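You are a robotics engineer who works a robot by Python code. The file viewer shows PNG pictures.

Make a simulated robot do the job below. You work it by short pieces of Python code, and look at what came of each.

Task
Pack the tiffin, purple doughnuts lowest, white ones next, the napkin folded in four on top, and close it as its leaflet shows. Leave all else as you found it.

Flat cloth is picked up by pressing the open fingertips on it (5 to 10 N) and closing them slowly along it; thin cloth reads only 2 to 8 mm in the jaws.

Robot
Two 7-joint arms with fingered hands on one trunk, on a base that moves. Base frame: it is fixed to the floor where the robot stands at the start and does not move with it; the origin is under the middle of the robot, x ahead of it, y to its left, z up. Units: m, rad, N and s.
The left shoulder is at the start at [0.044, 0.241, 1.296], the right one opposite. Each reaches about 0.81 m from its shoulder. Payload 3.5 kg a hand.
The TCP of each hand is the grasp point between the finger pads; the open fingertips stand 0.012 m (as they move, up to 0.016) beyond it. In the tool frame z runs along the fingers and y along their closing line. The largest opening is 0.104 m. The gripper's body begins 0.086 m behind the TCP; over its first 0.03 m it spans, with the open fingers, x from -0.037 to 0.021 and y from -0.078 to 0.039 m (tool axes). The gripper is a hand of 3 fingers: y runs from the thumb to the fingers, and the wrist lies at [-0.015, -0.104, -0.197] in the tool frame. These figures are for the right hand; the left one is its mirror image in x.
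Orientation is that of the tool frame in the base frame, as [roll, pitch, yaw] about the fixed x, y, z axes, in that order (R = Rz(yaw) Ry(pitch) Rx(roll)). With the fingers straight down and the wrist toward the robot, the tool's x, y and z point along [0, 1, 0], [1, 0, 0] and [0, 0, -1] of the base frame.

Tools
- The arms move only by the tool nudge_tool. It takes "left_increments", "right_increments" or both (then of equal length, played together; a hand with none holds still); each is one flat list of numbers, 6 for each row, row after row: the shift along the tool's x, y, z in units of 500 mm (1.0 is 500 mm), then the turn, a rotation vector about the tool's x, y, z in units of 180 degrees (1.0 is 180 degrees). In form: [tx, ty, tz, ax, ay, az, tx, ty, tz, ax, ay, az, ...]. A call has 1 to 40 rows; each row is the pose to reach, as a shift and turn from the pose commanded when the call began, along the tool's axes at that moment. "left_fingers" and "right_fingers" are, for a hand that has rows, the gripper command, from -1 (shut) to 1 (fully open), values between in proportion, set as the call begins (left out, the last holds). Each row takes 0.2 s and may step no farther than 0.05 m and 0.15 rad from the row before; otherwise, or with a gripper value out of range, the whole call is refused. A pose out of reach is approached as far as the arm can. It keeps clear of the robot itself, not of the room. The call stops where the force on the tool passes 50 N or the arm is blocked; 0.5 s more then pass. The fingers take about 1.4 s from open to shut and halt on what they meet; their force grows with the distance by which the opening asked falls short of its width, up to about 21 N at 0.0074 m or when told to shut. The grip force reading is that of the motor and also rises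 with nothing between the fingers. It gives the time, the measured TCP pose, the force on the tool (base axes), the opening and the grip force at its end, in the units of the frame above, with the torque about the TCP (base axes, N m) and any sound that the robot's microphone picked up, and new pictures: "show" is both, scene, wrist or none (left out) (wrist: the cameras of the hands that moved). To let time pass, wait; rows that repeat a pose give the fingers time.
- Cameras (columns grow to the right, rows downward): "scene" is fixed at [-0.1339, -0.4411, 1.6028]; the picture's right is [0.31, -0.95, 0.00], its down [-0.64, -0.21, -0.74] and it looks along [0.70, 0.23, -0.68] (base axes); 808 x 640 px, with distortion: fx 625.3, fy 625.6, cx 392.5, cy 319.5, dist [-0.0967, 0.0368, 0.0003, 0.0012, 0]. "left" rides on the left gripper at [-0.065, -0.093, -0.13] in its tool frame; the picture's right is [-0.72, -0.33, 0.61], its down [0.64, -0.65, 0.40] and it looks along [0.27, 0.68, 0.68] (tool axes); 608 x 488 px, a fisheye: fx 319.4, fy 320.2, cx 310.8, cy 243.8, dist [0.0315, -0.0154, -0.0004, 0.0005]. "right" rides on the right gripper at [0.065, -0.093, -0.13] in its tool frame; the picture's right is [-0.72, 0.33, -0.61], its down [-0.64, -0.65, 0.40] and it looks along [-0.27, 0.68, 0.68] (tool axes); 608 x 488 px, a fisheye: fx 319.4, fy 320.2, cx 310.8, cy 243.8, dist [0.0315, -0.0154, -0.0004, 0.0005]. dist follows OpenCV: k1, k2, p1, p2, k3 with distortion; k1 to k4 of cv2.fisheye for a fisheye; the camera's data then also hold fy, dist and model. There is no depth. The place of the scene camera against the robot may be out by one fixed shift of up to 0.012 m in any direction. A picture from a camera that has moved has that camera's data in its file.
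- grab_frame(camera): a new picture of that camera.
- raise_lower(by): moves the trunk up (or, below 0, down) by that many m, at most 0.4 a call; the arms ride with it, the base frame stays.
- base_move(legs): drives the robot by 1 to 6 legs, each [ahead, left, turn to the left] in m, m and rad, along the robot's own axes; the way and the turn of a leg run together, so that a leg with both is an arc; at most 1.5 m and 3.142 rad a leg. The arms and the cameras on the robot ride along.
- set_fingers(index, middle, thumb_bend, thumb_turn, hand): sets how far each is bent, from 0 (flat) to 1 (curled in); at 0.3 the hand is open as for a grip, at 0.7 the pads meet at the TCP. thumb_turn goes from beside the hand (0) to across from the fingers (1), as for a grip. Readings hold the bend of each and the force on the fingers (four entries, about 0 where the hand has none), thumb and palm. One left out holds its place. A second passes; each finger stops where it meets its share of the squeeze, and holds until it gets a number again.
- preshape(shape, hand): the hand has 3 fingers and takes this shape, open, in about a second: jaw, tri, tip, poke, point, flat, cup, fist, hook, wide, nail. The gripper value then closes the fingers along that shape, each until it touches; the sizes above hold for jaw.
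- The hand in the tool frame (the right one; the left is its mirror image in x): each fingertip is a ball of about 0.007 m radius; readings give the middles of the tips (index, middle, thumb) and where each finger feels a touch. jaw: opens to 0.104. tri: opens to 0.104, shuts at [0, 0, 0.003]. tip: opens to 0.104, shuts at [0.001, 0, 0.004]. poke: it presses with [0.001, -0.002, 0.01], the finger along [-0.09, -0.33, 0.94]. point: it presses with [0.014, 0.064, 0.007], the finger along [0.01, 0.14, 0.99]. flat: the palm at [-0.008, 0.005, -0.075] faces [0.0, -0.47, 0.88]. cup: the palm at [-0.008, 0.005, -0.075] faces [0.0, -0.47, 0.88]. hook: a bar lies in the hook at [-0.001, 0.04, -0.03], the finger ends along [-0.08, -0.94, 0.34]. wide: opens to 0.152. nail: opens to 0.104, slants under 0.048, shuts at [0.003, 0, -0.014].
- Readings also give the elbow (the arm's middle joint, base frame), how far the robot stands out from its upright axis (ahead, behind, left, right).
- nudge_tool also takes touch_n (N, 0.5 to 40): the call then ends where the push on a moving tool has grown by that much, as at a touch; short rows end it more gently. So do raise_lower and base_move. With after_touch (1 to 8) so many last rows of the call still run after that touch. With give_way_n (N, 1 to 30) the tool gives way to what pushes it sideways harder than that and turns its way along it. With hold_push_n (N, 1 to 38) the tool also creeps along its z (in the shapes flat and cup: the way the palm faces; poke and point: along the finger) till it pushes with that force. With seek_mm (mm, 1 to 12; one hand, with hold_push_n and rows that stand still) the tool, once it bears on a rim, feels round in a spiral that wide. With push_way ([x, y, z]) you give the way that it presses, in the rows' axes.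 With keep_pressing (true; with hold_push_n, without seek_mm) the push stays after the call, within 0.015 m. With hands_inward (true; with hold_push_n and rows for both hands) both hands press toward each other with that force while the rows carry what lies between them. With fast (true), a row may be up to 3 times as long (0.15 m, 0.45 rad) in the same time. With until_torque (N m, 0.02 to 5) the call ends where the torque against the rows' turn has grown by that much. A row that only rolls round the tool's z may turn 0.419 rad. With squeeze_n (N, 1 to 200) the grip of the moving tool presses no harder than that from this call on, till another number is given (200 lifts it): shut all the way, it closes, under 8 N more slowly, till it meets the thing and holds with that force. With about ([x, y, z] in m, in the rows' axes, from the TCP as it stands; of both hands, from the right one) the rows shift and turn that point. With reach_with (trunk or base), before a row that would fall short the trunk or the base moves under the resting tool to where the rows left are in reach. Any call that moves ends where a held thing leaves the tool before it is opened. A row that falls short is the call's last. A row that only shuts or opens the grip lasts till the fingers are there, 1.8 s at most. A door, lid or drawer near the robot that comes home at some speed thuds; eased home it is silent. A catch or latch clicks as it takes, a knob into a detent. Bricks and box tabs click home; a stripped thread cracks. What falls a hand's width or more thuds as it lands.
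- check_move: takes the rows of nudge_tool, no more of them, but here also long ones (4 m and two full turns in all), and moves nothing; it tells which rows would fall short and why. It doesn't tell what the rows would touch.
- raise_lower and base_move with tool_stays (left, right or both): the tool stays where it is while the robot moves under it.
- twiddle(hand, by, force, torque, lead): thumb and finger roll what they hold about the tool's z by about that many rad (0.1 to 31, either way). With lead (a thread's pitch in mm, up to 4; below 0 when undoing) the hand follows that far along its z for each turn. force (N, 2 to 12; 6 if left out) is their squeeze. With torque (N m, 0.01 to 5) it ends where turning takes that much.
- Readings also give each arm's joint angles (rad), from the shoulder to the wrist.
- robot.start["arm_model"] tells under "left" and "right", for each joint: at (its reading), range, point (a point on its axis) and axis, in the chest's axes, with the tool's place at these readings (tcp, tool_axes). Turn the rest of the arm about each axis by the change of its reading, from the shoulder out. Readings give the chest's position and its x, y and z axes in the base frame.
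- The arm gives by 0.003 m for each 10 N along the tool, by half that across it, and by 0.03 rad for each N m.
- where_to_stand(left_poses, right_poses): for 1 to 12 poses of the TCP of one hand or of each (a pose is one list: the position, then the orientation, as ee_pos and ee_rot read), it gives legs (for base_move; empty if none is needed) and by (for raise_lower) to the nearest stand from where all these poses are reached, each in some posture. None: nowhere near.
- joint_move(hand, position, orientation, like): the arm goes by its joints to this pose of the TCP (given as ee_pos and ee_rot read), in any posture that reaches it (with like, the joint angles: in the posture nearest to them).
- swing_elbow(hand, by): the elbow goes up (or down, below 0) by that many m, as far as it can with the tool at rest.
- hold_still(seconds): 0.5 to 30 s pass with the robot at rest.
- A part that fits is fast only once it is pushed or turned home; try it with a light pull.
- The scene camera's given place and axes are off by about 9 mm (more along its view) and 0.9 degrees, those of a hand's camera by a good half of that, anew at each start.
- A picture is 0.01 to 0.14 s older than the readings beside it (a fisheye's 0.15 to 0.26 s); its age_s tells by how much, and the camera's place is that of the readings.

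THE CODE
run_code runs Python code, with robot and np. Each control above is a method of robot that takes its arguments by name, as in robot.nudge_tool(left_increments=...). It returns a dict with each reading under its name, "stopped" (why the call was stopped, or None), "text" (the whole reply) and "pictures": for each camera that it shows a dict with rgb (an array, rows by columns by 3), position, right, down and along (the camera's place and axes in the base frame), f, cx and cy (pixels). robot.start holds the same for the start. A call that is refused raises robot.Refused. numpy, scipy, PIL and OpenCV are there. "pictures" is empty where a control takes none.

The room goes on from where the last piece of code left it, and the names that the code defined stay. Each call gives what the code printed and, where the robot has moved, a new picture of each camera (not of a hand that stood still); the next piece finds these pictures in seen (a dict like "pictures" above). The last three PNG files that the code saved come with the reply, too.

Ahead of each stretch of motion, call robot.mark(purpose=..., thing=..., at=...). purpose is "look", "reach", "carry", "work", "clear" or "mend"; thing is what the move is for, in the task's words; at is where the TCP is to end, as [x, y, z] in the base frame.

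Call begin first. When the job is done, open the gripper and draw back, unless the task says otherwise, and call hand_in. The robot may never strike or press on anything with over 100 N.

Request:
begin()

```text
The code runs in /workdir/runs/start0.
time: 0.0
left_ee_pos: [0.4092, 0.0176, 1.038]
left_ee_rot: [-3.14, 0.0, 1.57]
left_contact_force: [-0.1, 0.3, -0.4]
left_moment: [0.01, -0.01, 0.01]
left_finger_gap: 0.1035
left_grip_force: 0.1
left_shape: jaw
left_bend: [0.3, 0.3, 0.3, 0.97]
left_finger forces: [0.1, 0.0, 0.0, 0.1, 0.0, 0.1]
left_fingertips: [[-0.0068, 0.0576, 0.0032], [0.0101, 0.059, 0.0042], [0.0004, -0.0587, 0.0015]]
left_joint angles: [0.527, -0.08, -0.752, 2.098, -0.202, -2.007, 0.651]
left_elbow: [0.195, 0.1987, 1.0348]
right_ee_pos: [0.2221, -0.5462, 1.0151]
right_ee_rot: [3.141, 0.001, 1.57]
right_contact_force: [-0.1, -0.2, -0.1]
right_moment: [-0.01, -0.01, -0.02]
right_finger_gap: 0.1035
right_grip_force: 0.1
right_shape: jaw
right_bend: [0.3, 0.3, 0.3, 0.97]
right_finger forces: [0.0, 0.1, 0.1, 0.0, 0.0, 0.0]
right_fingertips: [[0.0064, 0.0583, 0.0029], [-0.0106, 0.0589, 0.0036], [0.0002, -0.0591, 0.0021]]
right_joint angles: [-0.517, 0.529, 1.178, 2.094, 1.21, -1.539, -0.454]
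right_elbow: [-0.0821, -0.4147, 1.0849]
trunk travel left (down, up): [-0.391, 0.363]
robot x, y, heading: [0.0024, -0.0016, 0.001]
stands out: [0.485, 0.24, 0.301, 0.609]
chest position: [0.0239, 0.0003, 1.2967]
chest axes: [[0.9978, 0.0, -0.066], [0.0, 1.0, 0.0], [0.066, 0.0, 0.9978]]
at 0 s; pictures: scene, right, left
```

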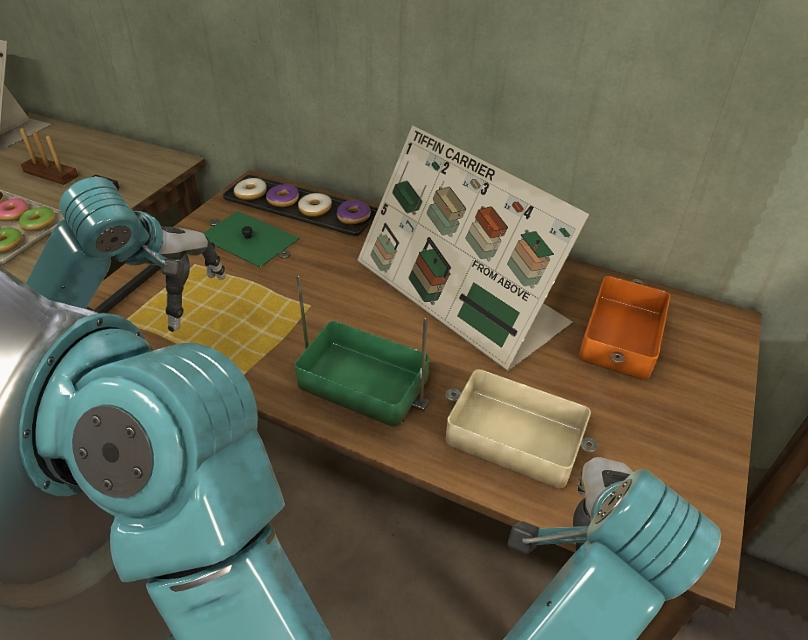

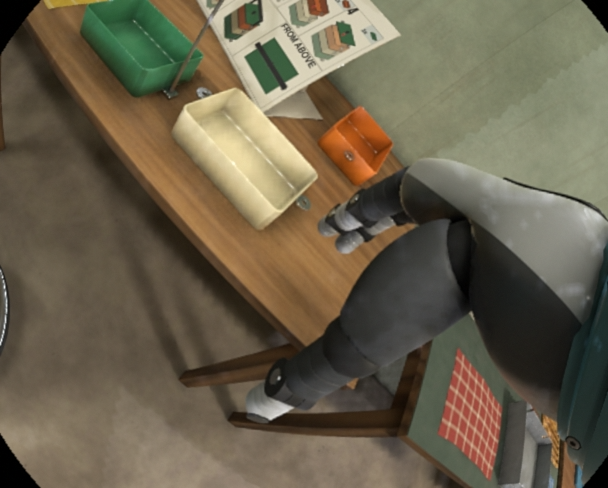

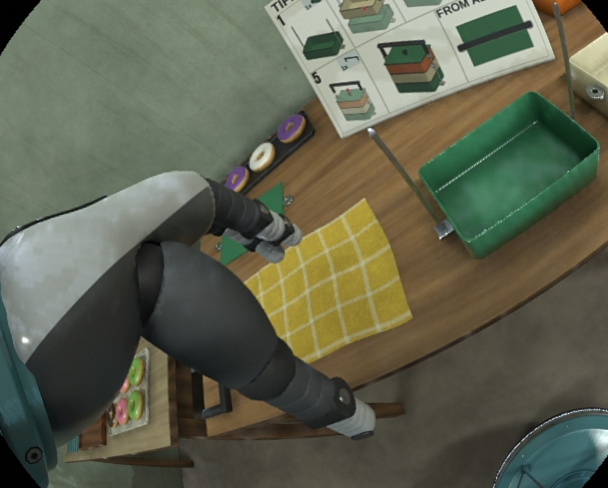

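```python
import cv2, os, pickle
from PIL import Image
S=robot.start
print(S.keys())
for k,v in S['pictures'].items():
    print(k,{a:(b if a!='rgb' else b.shape) for a,b in v.items()})
def crop(p,box,s,name):
    im=Image.fromarray(p['rgb'] if isinstance(p,dict) else p).crop(box)
    im=im.resize((int(im.width*s),int(im.height*s)),Image.LANCZOS); im.save(name)
P0=S['pictures']
crop(P0['scene'],(350,115,600,375),4.5,'a.png')
crop(P0['left'],(260,0,608,270),3.5,'b.png')
crop(P0['scene'],(90,160,450,440),3.5,'c.png')
print(S['arm_model'])
print(os.getcwd(), os.listdir('.'))
```

```text
dict_keys(['stopped', 'text', 'time', 'left_ee_pos', 'left_ee_rot', 'left_contact_force', 'left_moment', 'left_finger_gap', 'left_grip_force', 'left_shape', 'left_bend', 'left_finger forces', 'left_fingertips', 'left_joint angles', 'left_elbow', 'right_ee_pos', 'right_ee_rot', 'right_contact_force', 'right_moment', 'right_finger_gap', 'right_grip_force', 'right_shape', 'right_bend', 'right_finger forces', 'right_fingertips', 'right_joint angles', 'right_elbow', 'trunk travel left (down, up)', 'robot x, y, heading', 'stands out', 'chest position', 'chest axes', 'pictures', 'arm_model'])
scene {'position': array([-0.1339, -0.4411,  1.6028]), 'right': array([ 0.3076, -0.9515,  0.    ]), 'down': array([-0.6435, -0.208 , -0.7366]), 'along': array([ 0.7009,  0.2266, -0.6763]), 'f': 625.3, 'cx': 392.5, 'cy': 319.5, 'fy': 625.6, 'dist': array([-0.0967,  0.0368,  0.0003,  0.0012,  0.    ]), 'model': 'radial', 'age_s': 0.085, 'rgb': (640, 808, 3)}
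right {'position': array([ 0.1307, -0.4827,  1.1442]), 'right': array([ 0.3262, -0.7194,  0.6132]), 'down': array([-0.6526, -0.6407, -0.4045]), 'along': array([ 0.6839, -0.2682, -0.6785]), 'f': 319.4, 'cx': 310.8, 'cy': 243.8, 'fy': 320.2, 'dist': array([ 0.0315, -0.0154, -0.0004,  0.0005]), 'model': 'fisheye', 'age_s': 0.23, 'rgb': (488, 608, 3)}
left {'position': array([ 0.3156, -0.0482,  1.1667]), 'right': array([-0.3266, -0.7193, -0.6133]), 'down': array([-0.6527,  0.6409, -0.4041]), 'along': array([ 0.6836,  0.2683, -0.6787]), 'f': 319.4, 'cx': 310.8, 'cy': 243.8, 'fy': 320.2, 'dist': array([ 0.0315, -0.0154, -0.0004,  0.0005]), 'model': 'fisheye', 'age_s': 0.211, 'rgb': (488, 608, 3)}
{'left': {'at': [0.52657, -0.07976, -0.75294, 2.09789, -0.20333, -2.0073, 0.65118], 'range': [[-1.15192, 2.96706], [-0.40143, 2.56563], [-2.56563, 2.56563], [0.03491, 2.51327], [-2.86234, 2.86234], [-2.00713, 2.00713], [-3.00197, 3.00197]], 'point': [[0.02, 0.1735, 0.0], [0.02, 0.2405, 0.0], [0.0653, 0.2333, -0.078], [0.1884, 0.1969, -0.248], [0.2336, 0.1362, -0.193], [0.2846, 0.0322, -0.0432], [0.3205, 0.0322, -0.0848]], 'axis': [[0.0, -1.0, 0.0], [0.8645, 0.0, 0.5026], [-0.501, 0.0797, 0.8618], [-0.6204, -0.7273, -0.2934], [-0.2695, 0.549, -0.7912], [-0.459, -0.7955, -0.3957], [-0.6533, 0.0003, 0.7571]], 'slides': [False, False, False, False, False, False, False], 'tcp': [0.4019, 0.017, -0.2331], 'tool_axes': [[0.0001, 1.0, -0.0004], [0.9978, 0.0, 0.0661], [0.0661, -0.0004, -0.9978]]}, 'right': {'at': [-0.51627, 0.52831, 1.17827, 2.09457, 1.20986, -1.53955, -0.45448], 'range': [[-1.15192, 2.96706], [-0.40143, 2.56563], [-2.56563, 2.56563], [0.03491, 2.51327], [-2.86234, 2.86234], [-2.00713, 2.00713], [-3.00197, 3.00197]], 'point': [[0.02, -0.1735, 0.0], [0.02, -0.2405, 0.0], [-0.0186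, -0.2861, -0.068], [-0.0924, -0.4155, -0.2203], [-0.0326, -0.4786, -0.1858], [0.1, -0.5617, -0.0792], [0.136, -0.5617, -0.1209]], 'axis': [[0.0, -1.0, 0.0], [-0.8696, 0.0, 0.4937], [-0.4264, -0.5041, -0.7511], [-0.7083, -0.3304, 0.6238], [0.7004, -0.4389, 0.5628], [-0.3324, -0.8984, -0.287], [0.6532, 0.0002, -0.7572]], 'slides': [False, False, False, False, False, False, False], 'tcp': [0.2173, -0.5465, -0.2691], 'tool_axes': [[-0.0001, 1.0, 0.0002], [0.9978, 0.0001, 0.066], [0.066, 0.0002, -0.9978]]}}
/workdir/runs/start0 ['now.json', '.link', '.new', 'a.png', '.mark', 'c.png', '.shown', 'printed.txt', 'pics', 'b.png']
at 0 s; pictures: a.png, b.png, c.png
```

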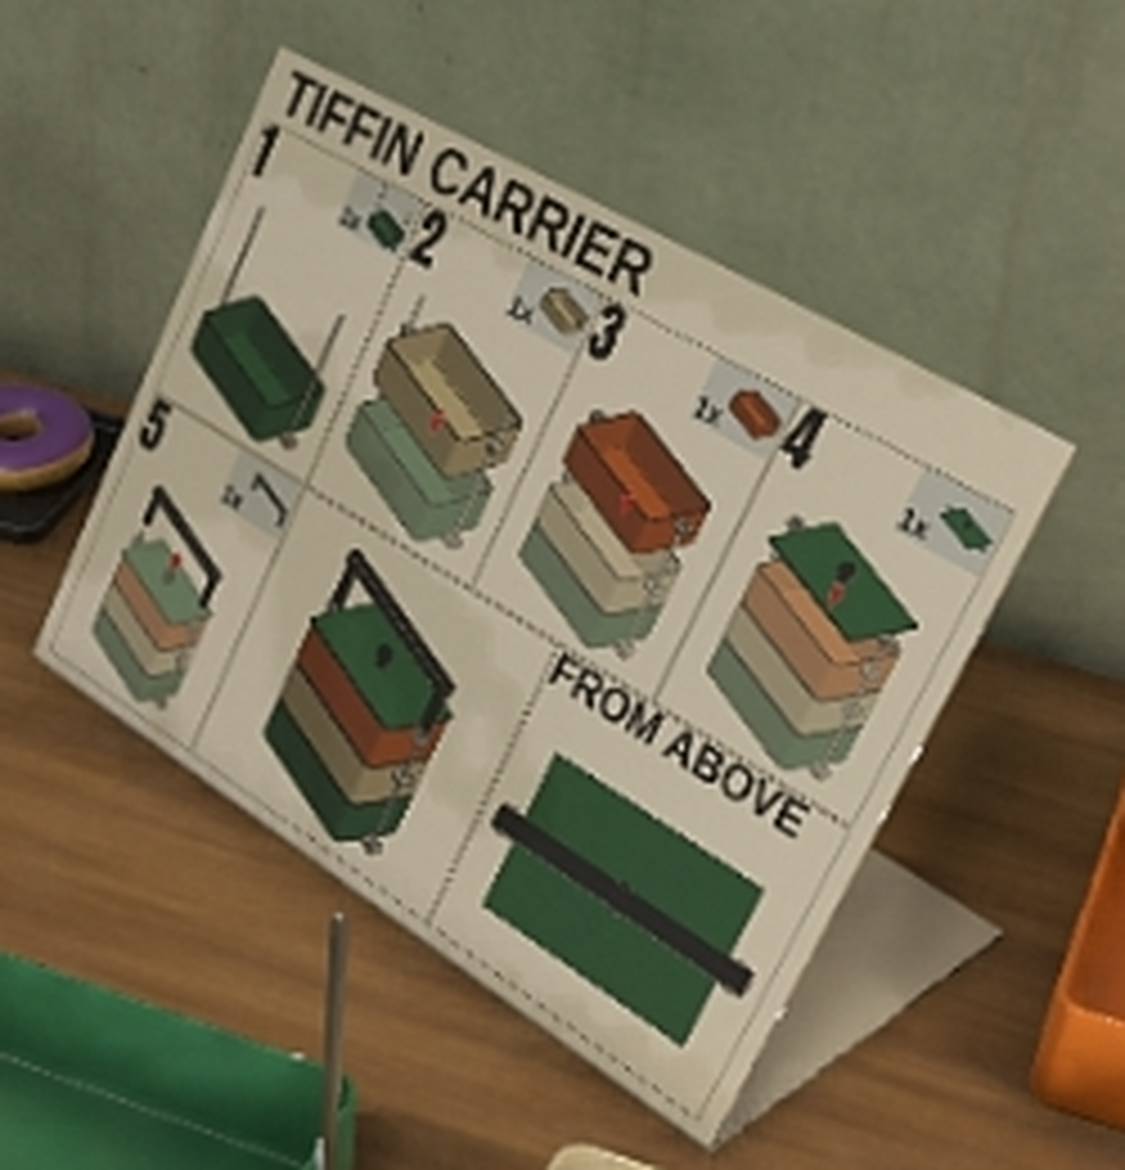

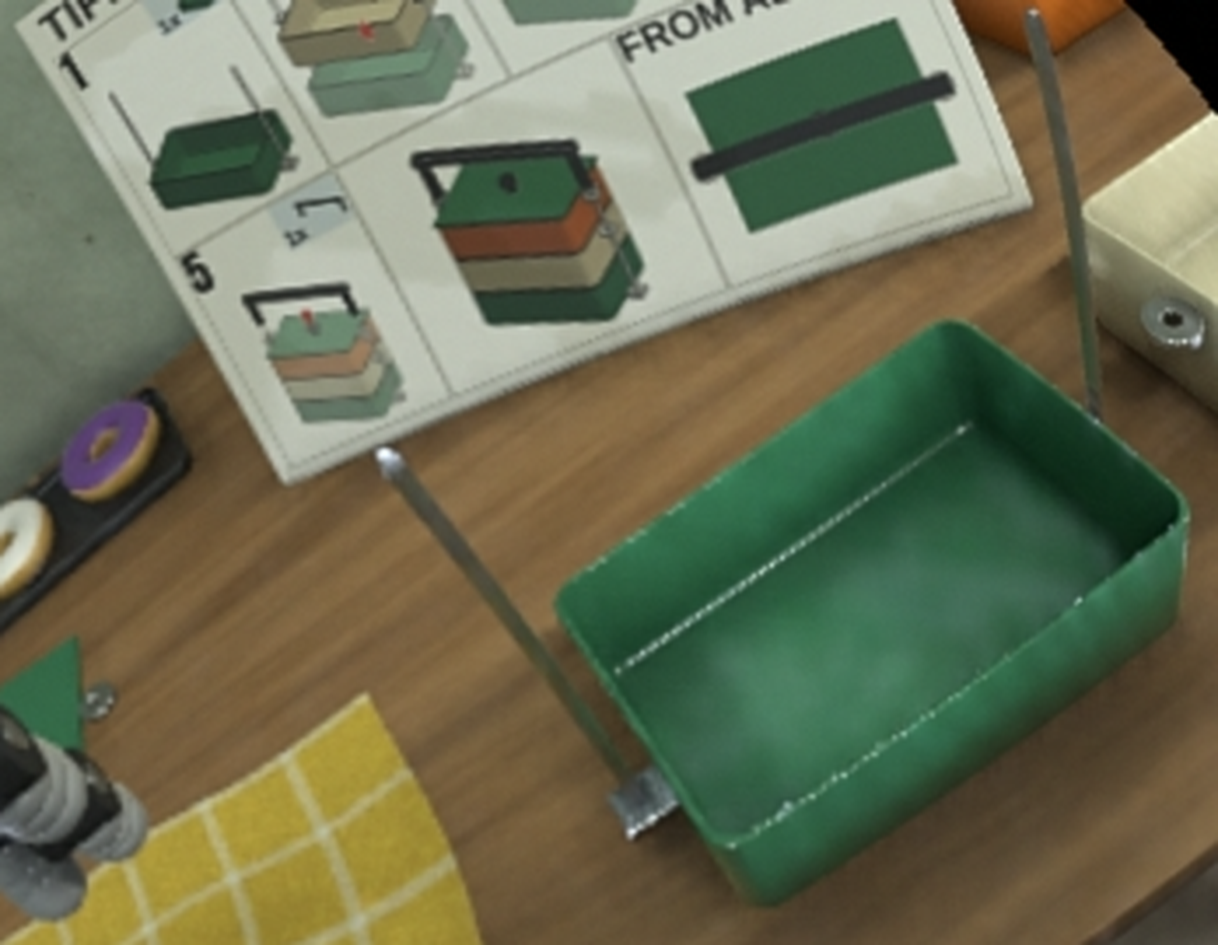

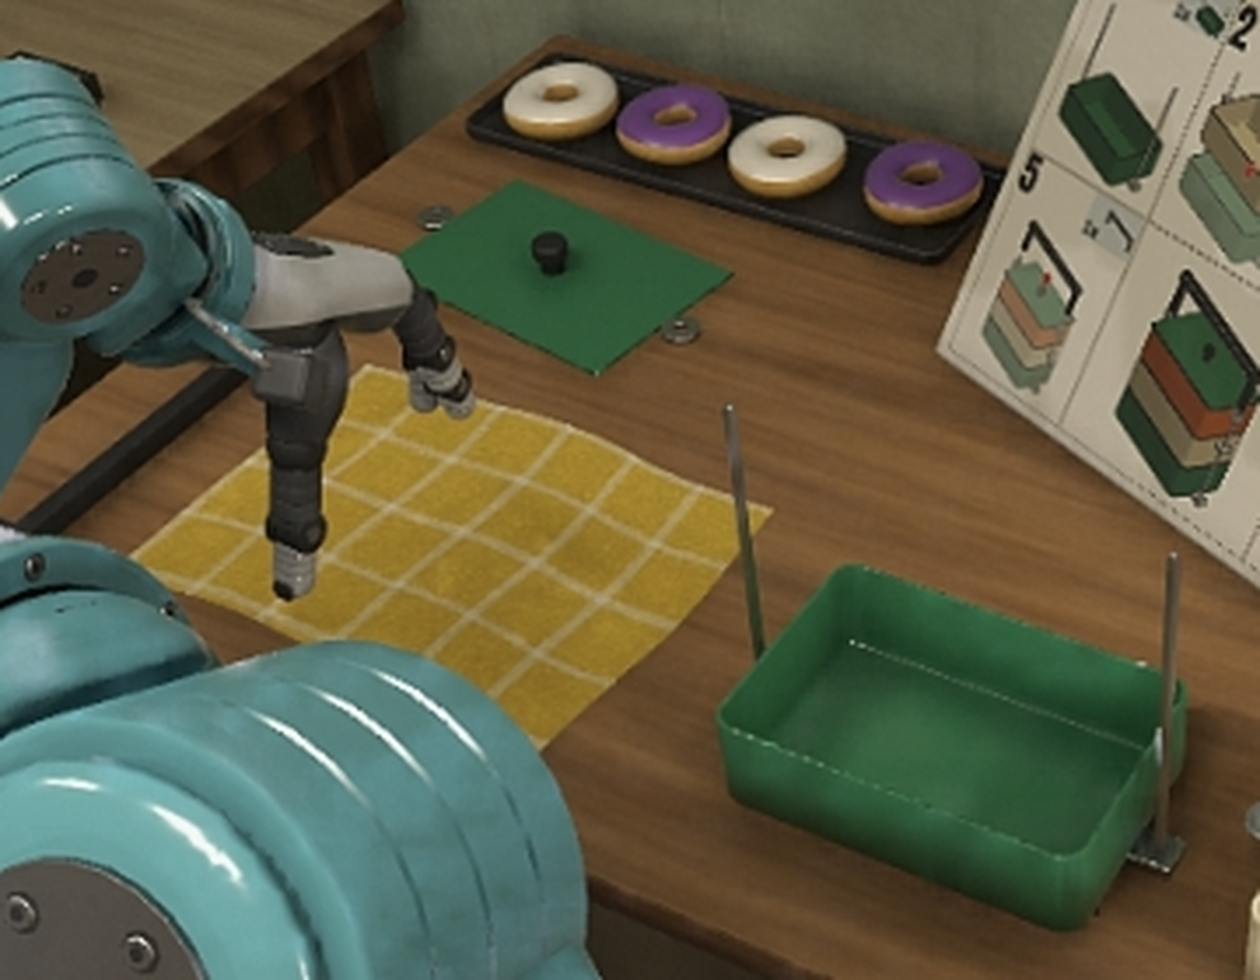

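```python
from scipy.spatial.transform import Rotation as Rot
from scipy.optimize import least_squares
np.set_printoptions(precision=4,suppress=True,linewidth=150)
def camR(p):
    M=np.array([p['right'],p['down'],p['along']]).T
    u,s,vt=np.linalg.svd(M); return u@vt
def Kof(p): return np.array([[p['f'],0,p['cx']],[0,p['fy'],p['cy']],[0,0,1.]])
def ray(p,uv):
    pt=np.array(uv,float).reshape(-1,1,2)
    if p['model']=='fisheye': n=cv2.fisheye.undistortPoints(pt,Kof(p),np.array(p['dist']))
    else: n=cv2.undistortPoints(pt,Kof(p),np.array(p['dist']))
    n=n.reshape(-1,2); d=np.c_[n,np.ones(len(n))]@camR(p).T
    d/=np.linalg.norm(d,axis=1)[:,None]
    return d[0] if np.ndim(uv)==1 else d
def proj(p,X):
    X1=np.atleast_2d(np.array(X,float)); c=(X1-p['position'])@camR(p)
    if p['model']=='fisheye':
        r=np.hypot(c[:,0],c[:,1]); th=np.arctan2(r,c[:,2]); k=p['dist']
        td=th*(1+k[0]*th**2+k[1]*th**4+k[2]*th**6+k[3]*th**8); s=td/np.maximum(r,1e-9)
        o=np.c_[p['f']*c[:,0]*s+p['cx'],p['fy']*c[:,1]*s+p['cy']]
    else:
        x=c[:,0]/c[:,2];y=c[:,1]/c[:,2];r2=x*x+y*y;k=p['dist'];g=1+k[0]*r2+k[1]*r2**2+k[4]*r2**3
        o=np.c_[p['f']*(x*g+2*k[2]*x*y+k[3]*(r2+2*x*x))+p['cx'],p['fy']*(y*g+k[2]*(r2+2*y*y)+2*k[3]*x*y)+p['cy']]
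    return o[0] if np.ndim(X)==1 else o
def onz(p,uv,z):
    d=ray(p,uv); t=(z-p['position'][2])/d[...,2]
    return p['position']+(d*t if np.ndim(uv)==1 else d*t[:,None])
def tri(obs):
    A=np.zeros((3,3));b=np.zeros(3)
    for p,uv in obs:
        d=ray(p,uv);M=np.eye(3)-np.outer(d,d);A+=M;b+=M@p['position']
    X=np.linalg.solve(A,b)
    return X,[np.round(proj(p,X)-np.array(uv),1).tolist() for p,uv in obs]
def zoom(p,box,s,name,pts=None,step=10):
    im=np.array(Image.fromarray(p['rgb']).crop(box).resize((int((box[2]-box[0])*s),int((box[3]-box[1])*s)),Image.BICUBIC)).copy()
    for u in range((box[0]//step+1)*step,box[2],step):
        x=int((u-box[0]+.5)*s); cv2.line(im,(x,0),(x,8),(255,255,255),1)
        if u%(2*step)==0: cv2.putText(im,str(u),(x-14,22),0,.45,(255,255,255),1)
    for v in range((box[1]//step+1)*step,box[3],step):
        y=int((v-box[1]+.5)*s); cv2.line(im,(0,y),(8,y),(255,255,255),1)
        if v%(2*step)==0: cv2.putText(im,str(v),(10,y+5),0,.45,(255,255,255),1)
    if pts is not None:
        for q in proj(p,np.atleast_2d(pts)):
            cv2.circle(im,(int((q[0]-box[0]+.5)*s),int((q[1]-box[1]+.5)*s)),2,(255,0,0),-1)
    Image.fromarray(im).save(name)
sc,L,Rr=P0['scene'],P0['left'],P0['right']
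def cL(x,y): return (260+x/3.5-.5,y/3.5-.5)
def cS(x,y): return (90+x/3.5-.5,160+y/3.5-.5)
print('rodL top',tri([(sc,cS(728,408)),(L,cL(387,458))]))
print('rodR top',tri([(sc,cS(1173,555)),(L,cL(1033,14))]))
print('napkin far right',tri([(sc,cS(773,511)),(L,cL(367,694))]))
print('napkin near right',tri([(sc,cS(541,748)),(L,(412,317))]))
print('leaflet bl',tri([(sc,cS(937,350)),(L,cL(287,485))]))
print('leaflet br',tri([(sc,(507.5,370)),(L,cL(1032,205)),(Rr,(263,112))]))
print('lid corner',tri([(sc,cS(734,273)),(L,cL(77,635))]))
print('lid eye',tri([(sc,cS(680,328)),(L,cL(99,700))]))
print('purple',tri([(sc,cS(922,172)),(L,cL(108,443))]))
print('cream eye L',tri([(sc,(452.5,394.5)),(L,cL(1173,319)),(Rr,(203.5,92.5))]))
print('cream eye R',tri([(sc,(589.5,443.5)),(Rr,(303,203))]))
print('orange eye near',tri([(sc,(618,357)),(Rr,(348.5,156))]))
zoom(sc,(420,260,700,500),4.5,'a.png')
zoom(Rr,(70,0,410,240),4,'b.png')
zoom(L,(60,300,300,480),5,'c.png')
```

```text
rodL top (array([ 0.528 , -0.0751,  1.009 ]), [[-0.0, 0.9], [-1.4, -1.1]])
rodR top (array([ 0.4958, -0.2847,  1.0097]), [[-0.2, 0.8], [-1.0, -1.0]])
napkin far right (array([ 0.6547, -0.0238,  0.8295]), [[-0.2, 0.8], [-0.7, -0.9]])
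napkin near right (array([0.4593, 0.0132, 0.8333]), [[-0.8, 0.5], [0.1, -1.4]])
leaflet bl (array([ 0.8111, -0.0603,  0.8303]), [[0.1, 1.8], [-1.7, -1.1]])
leaflet br (array([ 0.6151, -0.4098,  0.8228]), [[3.0, 0.1], [-1.0, -2.1], [-4.1, -0.4]])
lid corner (array([0.8449, 0.0831, 0.8316]), [[0.5, 1.8], [-1.8, -0.7]])
lid eye (array([0.774 , 0.0852, 0.8395]), [[0.3, 1.9], [-1.9, -1.0]])
purple (array([0.9568, 0.0014, 0.849 ]), [[0.8, 2.6], [-2.6, -0.9]])
cream eye L (array([ 0.4965, -0.3402,  0.8633]), [[3.3, 1.4], [-1.2, -0.4], [-2.6, -2.2]])
cream eye R (array([ 0.4653, -0.5519,  0.8633]), [[3.1, 1.8], [-1.8, -3.1]])
orange eye near (array([ 0.669 , -0.5828,  0.8541]), [[2.1, 0.9], [-1.1, -1.5]])
at 0 s; pictures: a.png, b.png, c.png
```

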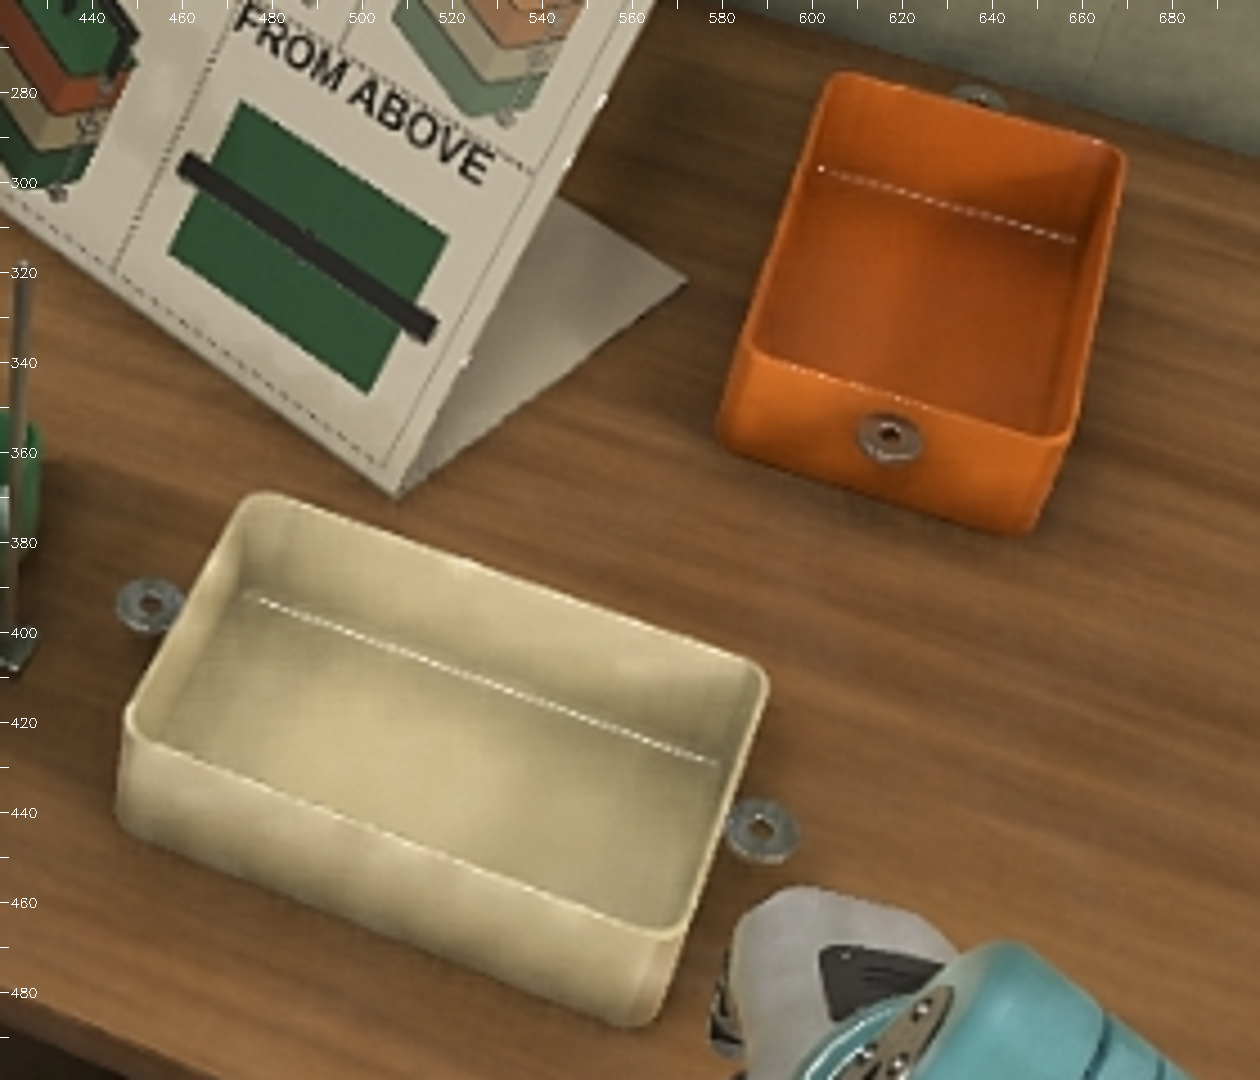

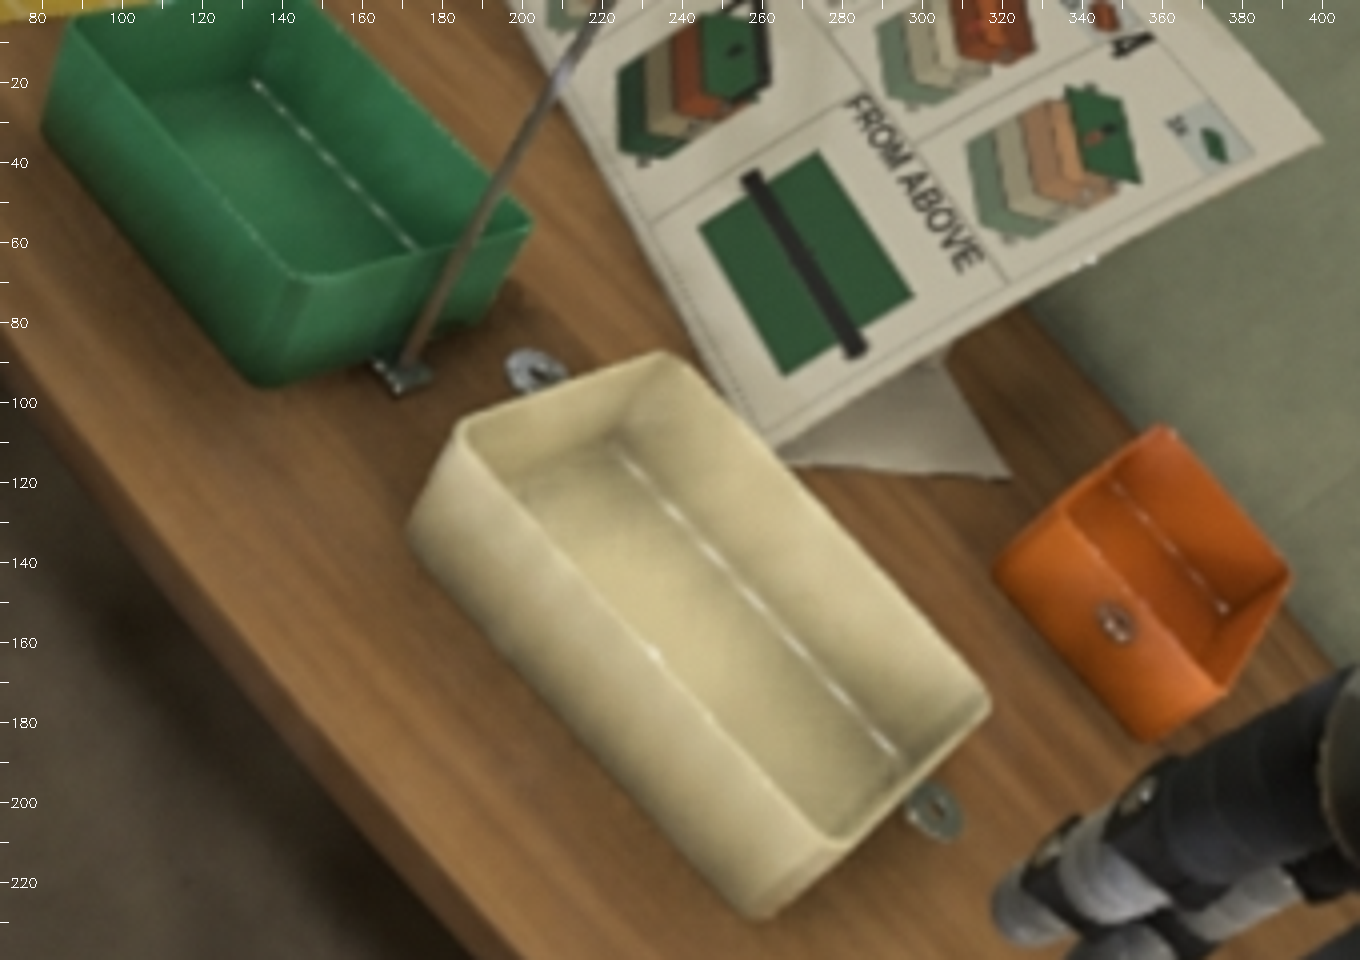

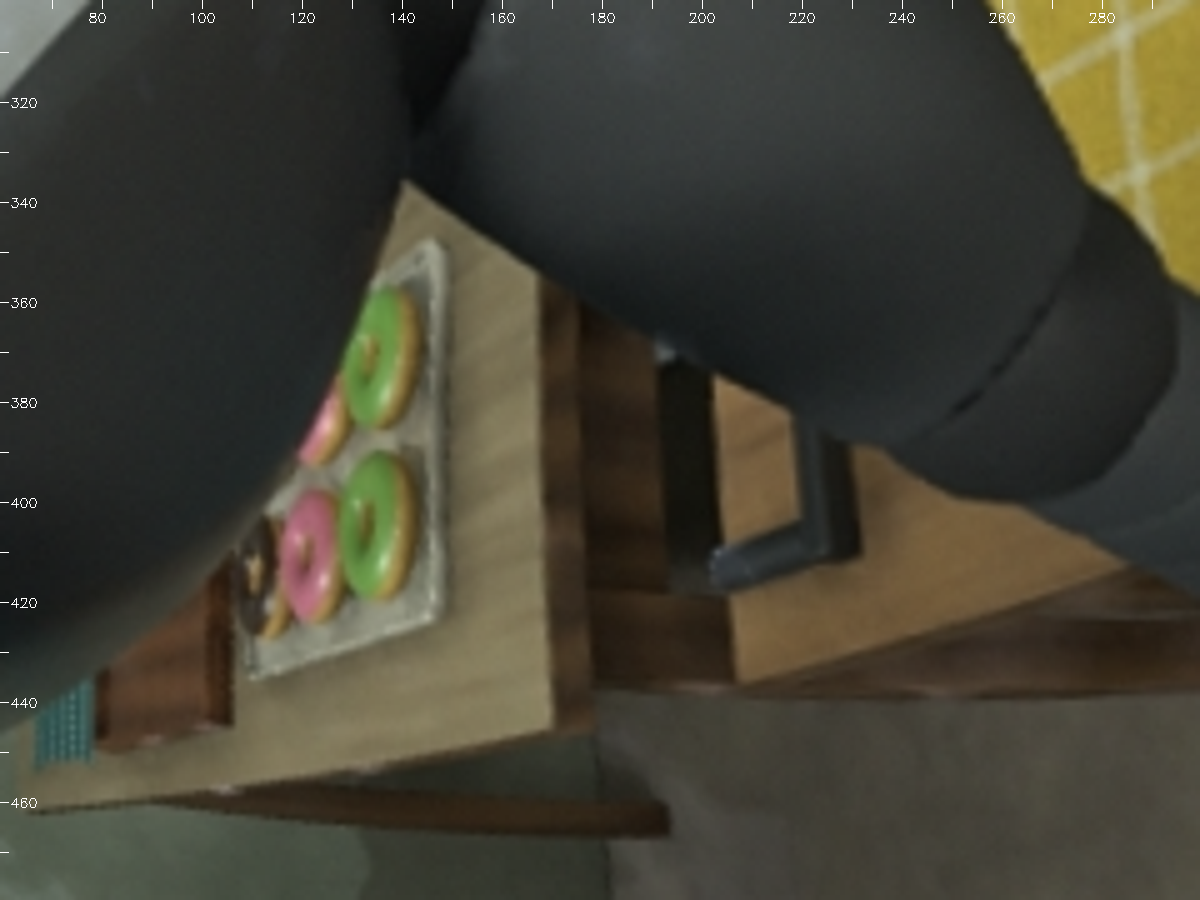

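```python
def ortho(p,z,xr,yr,res,name=None,grid=0.05,pts=None):
    xs=np.arange(xr[1],xr[0],-res); ys=np.arange(yr[1],yr[0],-res)
    X,Y=np.meshgrid(xs,ys,indexing='ij'); W=np.c_[X.ravel(),Y.ravel(),np.full(X.size,z)]
    uv=proj(p,W).astype(np.float32)
    im=cv2.remap(p['rgb'],uv[:,0].reshape(X.shape),uv[:,1].reshape(X.shape),cv2.INTER_CUBIC)
    if grid:
        ov=im.copy()
        for x in np.arange(np.ceil(xr[0]/grid)*grid,xr[1],grid):
            r=int(round((xr[1]-x)/res)); cv2.line(ov,(0,r),(im.shape[1],r),(255,255,255),1); cv2.putText(im,'%.2f'%x,(2,r-2),0,.4,(255,255,0),1); cv2.putText(ov,'%.2f'%x,(2,r-2),0,.4,(255,255,0),1)
        for y in np.arange(np.ceil(yr[0]/grid)*grid,yr[1],grid):
            c=int(round((yr[1]-y)/res)); cv2.line(ov,(c,0),(c,im.shape[0]),(255,255,255),1); cv2.putText(im,'%.2f'%y,(c+2,12),0,.4,(255,255,0),1);cv2.putText(ov,'%.2f'%y,(c+2,12),0,.4,(255,255,0),1)
        im=cv2.addWeighted(im,.75,ov,.25,0)
    if pts is not None:
        for q in np.atleast_2d(pts): cv2.circle(im,(int(round((yr[1]-q[1])/res)),int(round((xr[1]-q[0])/res))),2,(255,0,0),-1)
    if name: Image.fromarray(im).save(name)
    return im
ortho(sc,0.83,(0.25,1.1),(-0.85,0.5),0.001,'a.png')
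ortho(L,0.83,(0.35,1.1),(-0.45,0.5),0.0008,'c.png')
src=np.float32([[412,125.5],[589,214],[507.5,370],[357.5,260]]);dst=np.float32([[0,0],[1400,0],[1400,1000],[0,1000]])
Image.fromarray(cv2.warpPerspective(sc['rgb'],cv2.getPerspectiveTransform(src,dst),(1400,1000),flags=cv2.INTER_CUBIC)).save('b.png')
print(tri([(sc,(589,214)),(Rr,(400,35))]))
print(tri([(sc,(412,125.5)),(L,cL(17,20))]))
```

```text
(array([ 0.7501, -0.4839,  1.0673]), [[2.4, 0.3], [-1.5, -1.4]])
(array([ 0.9396, -0.1345,  1.0756]), [[0.8, 1.4], [-1.6, -0.2]])
at 0 s; pictures: a.png, c.png, b.png
```

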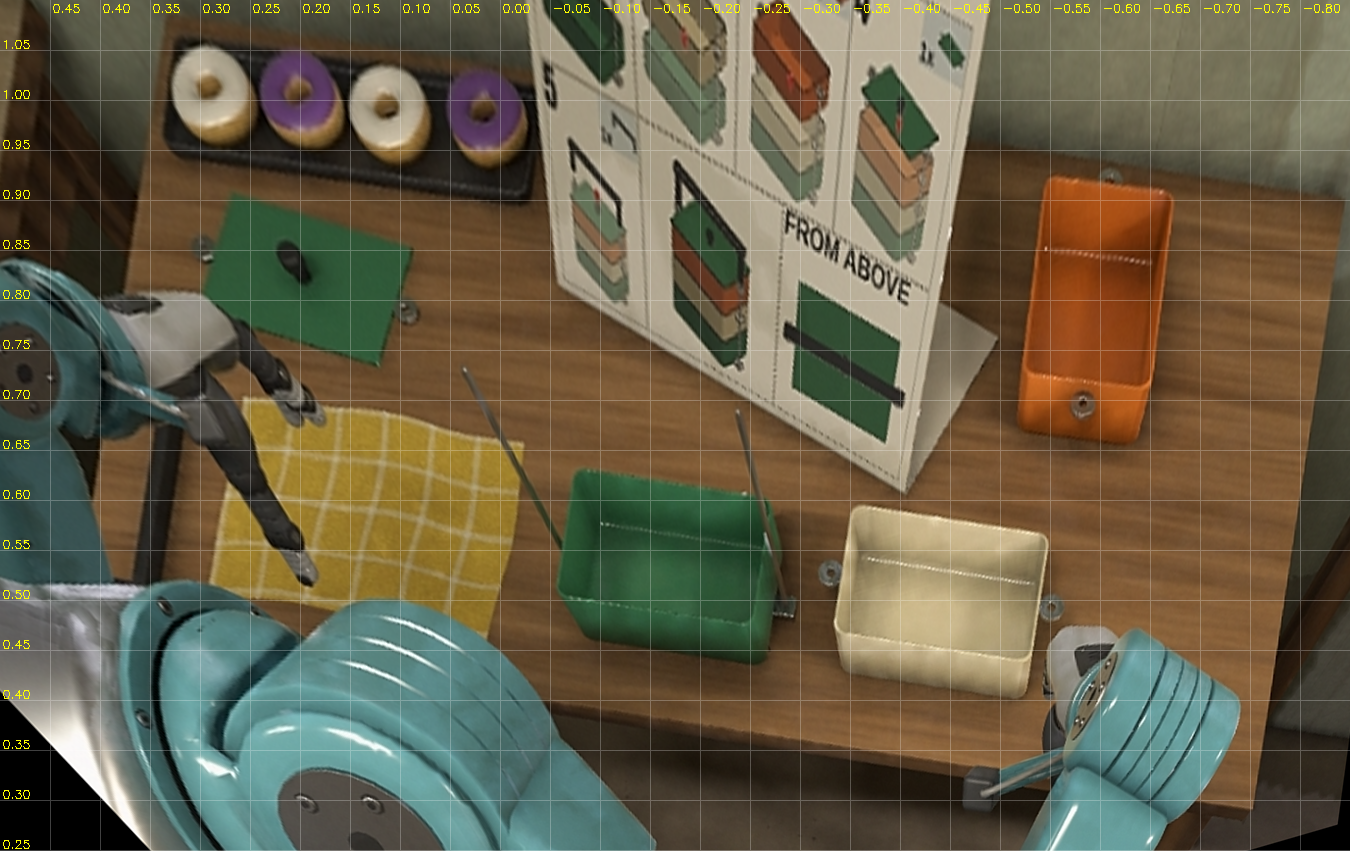

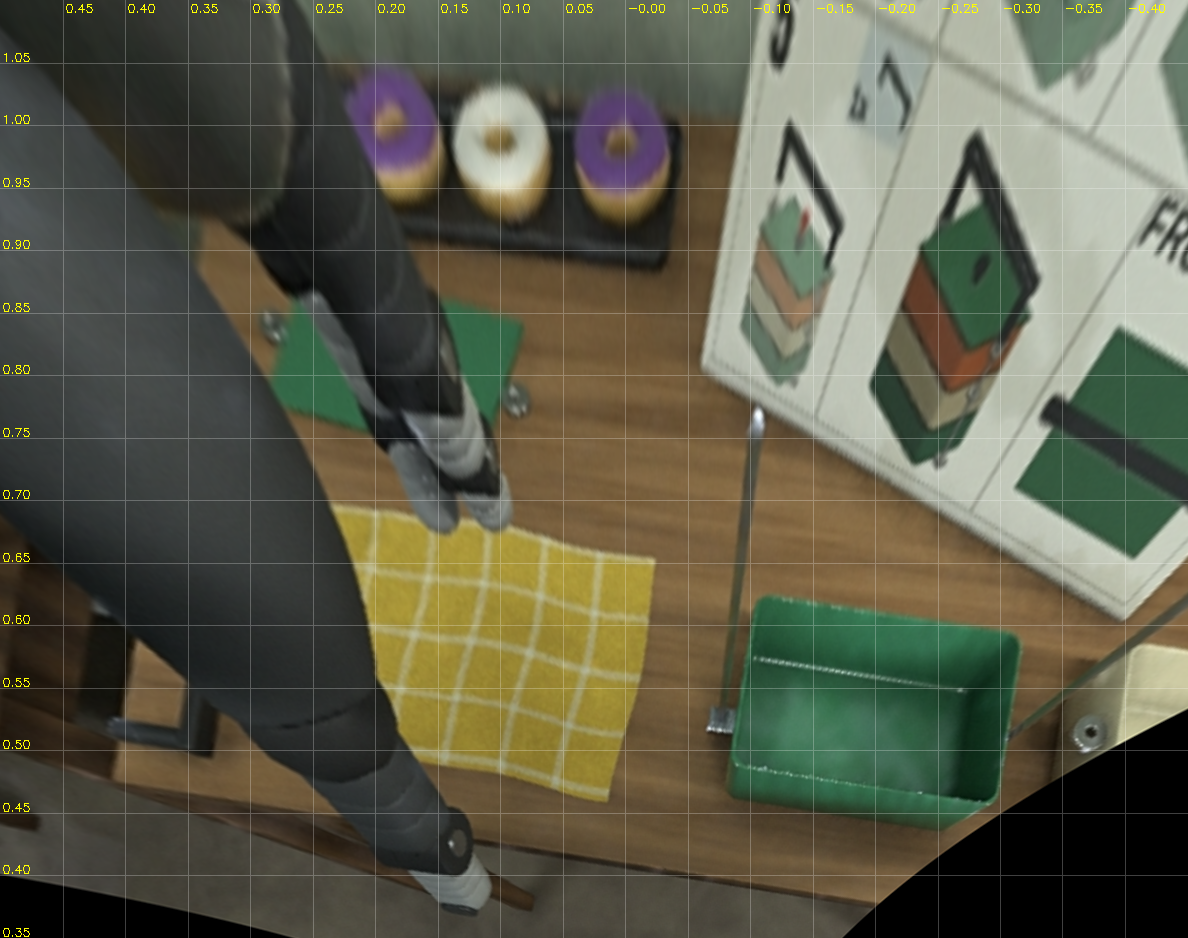

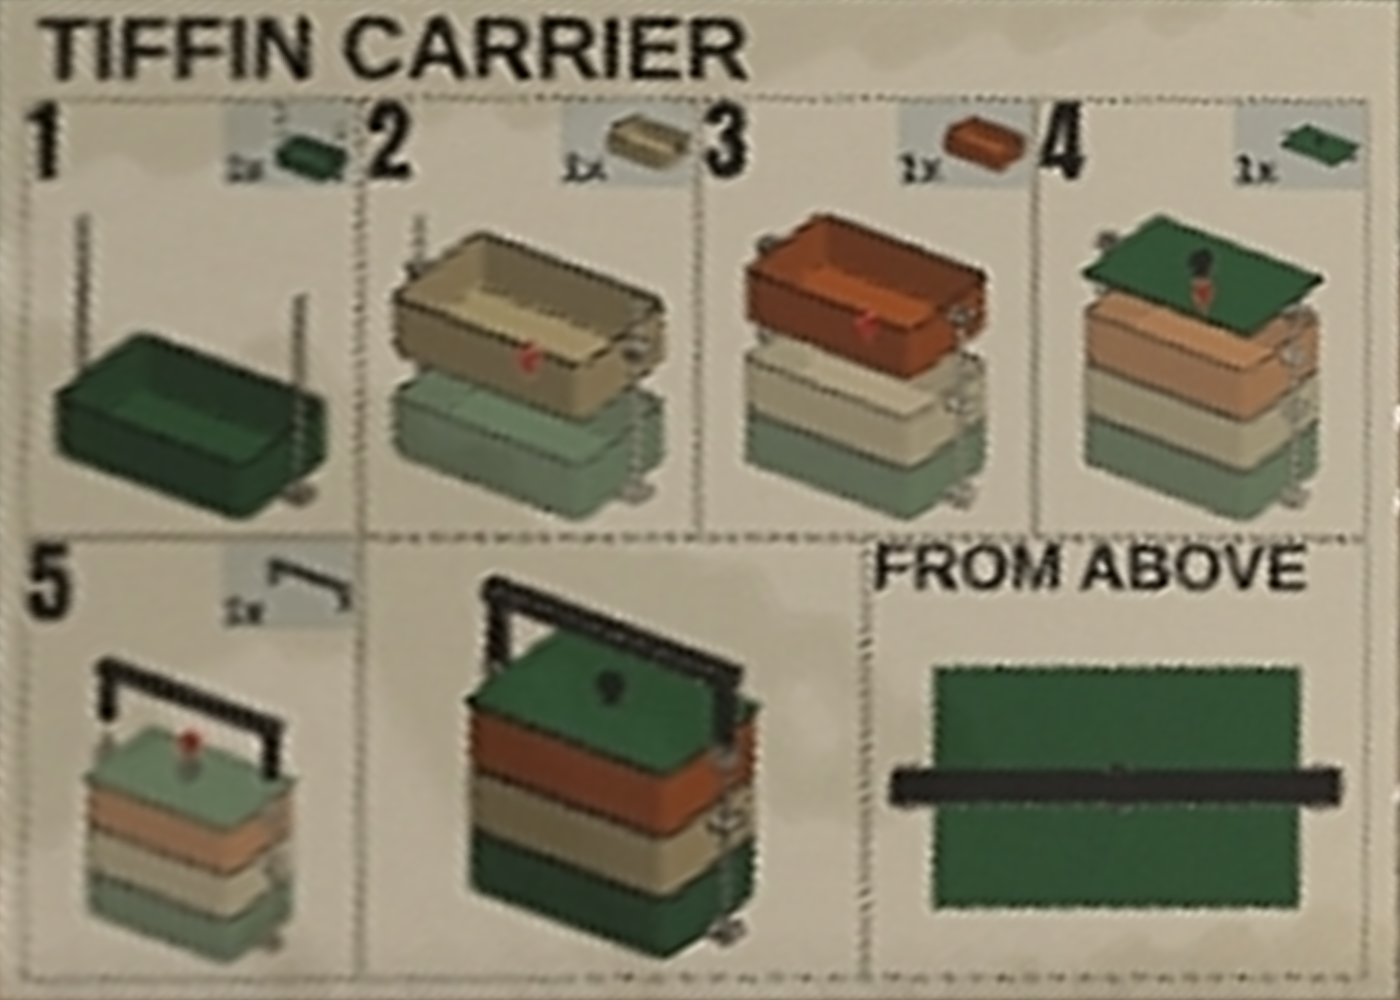

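```python
def Rdown(yaw=0,pitch=0,roll=0):
    # yaw: heading of tool y (thumb->fingers) from base x ; pitch>0: fingers lean forward (along heading); roll about heading
    B=np.array([[0,1,0],[1,0,0],[0,0,-1.]]).T
    return Rot.from_euler('z',yaw,degrees=True).as_matrix()@Rot.from_euler('y',-pitch,degrees=True).as_matrix()@Rot.from_euler('x',roll,degrees=True).as_matrix()@B
def pose6(p,R): return list(map(float,p))+list(map(float,Rot.from_matrix(R).as_euler('xyz')))
def wts(l=None,r=None):
    kw={}
    if l: kw['left_poses']=[pose6(*a) for a in l]
    if r: kw['right_poses']=[pose6(*a) for a in r]
    try:
        o=robot.where_to_stand(**kw); return o['text']
    except Exception as e: return 'ERR '+str(e)
D=[(0.957,0.0),(0.96,0.095),(0.975,0.18),(0.98,0.27)]
print(wts(l=[((x,y,0.845),Rdown(-8)) for x,y in D]))
print(wts(l=[((x,y,0.845),Rdown(-8)) for x,y in D]+[((0.512,-0.18,0.85),Rdown(-45)),((0.512,-0.18,1.08),Rdown(-45))]))
print(wts(l=[((x,y,0.845),Rdown(-8,15)) for x,y in D]+[((0.512,-0.18,0.85),Rdown(-45)),((0.512,-0.18,1.08),Rdown(-45))]))
print(wts(r=[((0.481,-0.446,0.86),Rdown(-8)),((0.512,-0.18,1.08),Rdown(-8)),((0.512,-0.18,0.9),Rdown(-8))]))
print(wts(r=[((0.77,-0.595,0.86),Rdown(82)),((0.512,-0.18,1.08),Rdown(-8)),((0.512,-0.18,0.9),Rdown(-8))]))
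print(wts(r=[((0.77,-0.595,0.86),Rdown(-98)),((0.512,-0.18,1.08),Rdown(-8)),((0.512,-0.18,0.9),Rdown(-8))]))
print(open('now.json').read()[:1500]); print(os.listdir('pics'))
```

```text
legs: [[0.225, 0.0, 0.0], [0.0, 0.0, -0.524]]
by: -0.2
legs: [[0.225, 0.075, 0.0], [0.0, 0.0, -0.524]]
by: -0.2
legs: [[0.15, 0.0, 0.0], [0.0, 0.0, -0.524]]
by: -0.3
legs: []
by: 0.0
legs: [[0.15, -0.375, 0.0], [0.0, 0.0, 0.262]]
by: -0.2
legs: [[0.15, -0.225, 0.0], [0.0, 0.0, 0.262]]
by: -0.2
{"scene": "pics/001_scene", "right": "pics/001_right", "left": "pics/001_left"}
['001_scene.png', '001_right.png', '000_scene.png', '000_left.json', '001_right.json', '000_left.png', '000_scene.json', '000_right.png', '001_left.png', '001_left.json', '001_scene.json', '000_right.json']
at 0 s; pictures: scene
```

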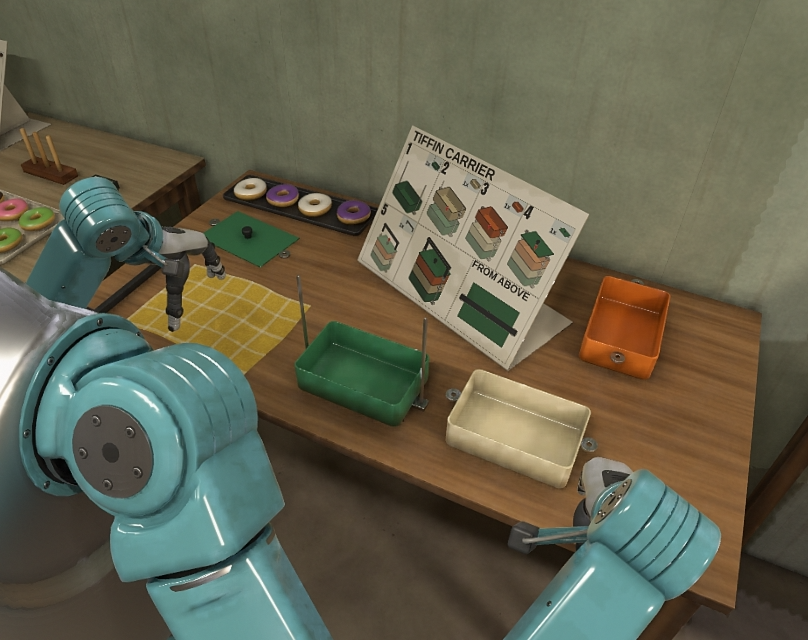

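```python
AM=S['arm_model']
def fk_chest(h,q,allp=False):
    m=AM[h]; R=np.eye(3); t=np.zeros(3); pts=[]
    for i in range(7):
        a=np.array(m['axis'][i]);a=a/np.linalg.norm(a); p=np.array(m['point'][i])
        Ri=Rot.from_rotvec(a*(q[i]-m['at'][i])).as_matrix()
        pts.append(R@p+t)
        t=R@(p-Ri@p)+t; R=R@Ri
    T=np.array(m['tool_axes']).T
    if allp: return R@np.array(m['tcp'])+t,R@T,np.array(pts)
    return R@np.array(m['tcp'])+t,R@T
def chest_of(r): return np.array(r['chest position']),np.array(r['chest axes']).T
def fk(h,q,ch):
    p,R,pts=fk_chest(h,q,True); return ch[0]+ch[1]@p,ch[1]@R,ch[0]+pts@ch[1].T
def ik(h,p,R,ch,q0,w=0.002):
    rg=np.array(AM[h]['range']); mid=rg.mean(1); half=(rg[:,1]-rg[:,0])/2
    q0=np.clip(np.array(q0,float),rg[:,0]+1e-3,rg[:,1]-1e-3)
    def f(q):
        a,B,_=fk(h,q,ch)
        return np.r_[(a-p),0.2*Rot.from_matrix(B@R.T).as_rotvec(),w*((q-mid)/half)**3,w*0.3*(q-q0)]
    s=least_squares(f,q0,bounds=(rg[:,0],rg[:,1]))
    e=f(s.x); return s.x,np.linalg.norm(e[:3]),np.linalg.norm(e[3:6])/0.2,np.min(half-np.abs(s.x-mid))
for h in('left','right'): print(fk(h,S[h+'_joint angles'],chest_of(S))[0],S[h+'_ee_pos'])
def Rof(r,h): return Rot.from_euler('xyz',r[h+'_ee_rot']).as_matrix()
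def rows_for(p0,R0,poses):
    out=[]
    for p,R in poses:
        out+=list(R0.T@(np.array(p)-p0)/0.5)+list(Rot.from_matrix(R0.T@R).as_rotvec()/np.pi)
    return [float(x) for x in out]
p0=np.array(S['left_ee_pos']);R0=Rof(S,'left')
for tgt in [(0.957,0,0.85),(0.75,0.1,0.85),(0.512,-0.18,0.85)]:
    o=robot.check_move(left_increments=rows_for(p0,R0,[(tgt,Rdown(-8))])); print(o['text'])
o=robot.where_to_stand(left_poses=[pose6((0.957,0,0.85),Rdown(-8))]); print(o)
```

```text
[0.4097 0.0172 1.0378] [0.4092, 0.0176, 1.038]
[ 0.2229 -0.5463  1.0138] [0.2221, -0.5462, 1.0151]
left hand would fall short: row 1 (row 1: the arm is stretched; short by 0.306 m and 0.07 rad; no clear posture reaches the last pose from here; it does with the base 0.3 m ahead and 0.0 to the left and the trunk moved by -0.15; with reach_with the robot looks for a place from which the rows are in reach)
left fingertips at the last pose, as now bent (base frame): [[1.014, -0.014, 0.848], [1.017, 0.002, 0.847], [0.899, 0.008, 0.849]]
left hand would fall short: row 1 (row 1: the arm is stretched; short by 0.088 m and 0.035 rad; the last pose is in reach with the trunk moved by -0.25 m; with reach_with the robot looks for a place from which the rows are in reach)
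left fingertips at the last pose, as now bent (base frame): [[0.807, 0.086, 0.848], [0.81, 0.102, 0.847], [0.692, 0.108, 0.849]]
left hand would fall short: row 1 (row 1: joint 2 at its end (1 is at the shoulder); short by 0.028 m and 0.017 rad; the last pose is in reach with the trunk moved by -0.1 m; with reach_with the robot looks for a place from which the rows are in reach)
left fingertips at the last pose, as now bent (base frame): [[0.569, -0.195, 0.848], [0.573, -0.178, 0.847], [0.454, -0.172, 0.848]]
{'stopped': None, 'text': 'legs: [[0.3, -0.075, 0.0], [0.0, 0.0, -0.262]]\nby: -0.1', 'legs': [[0.3, -0.075, 0.0], [0.0, 0.0, -0.262]], 'by': -0.1, 'pictures': {}}
at 0 s; pictures: scene
```

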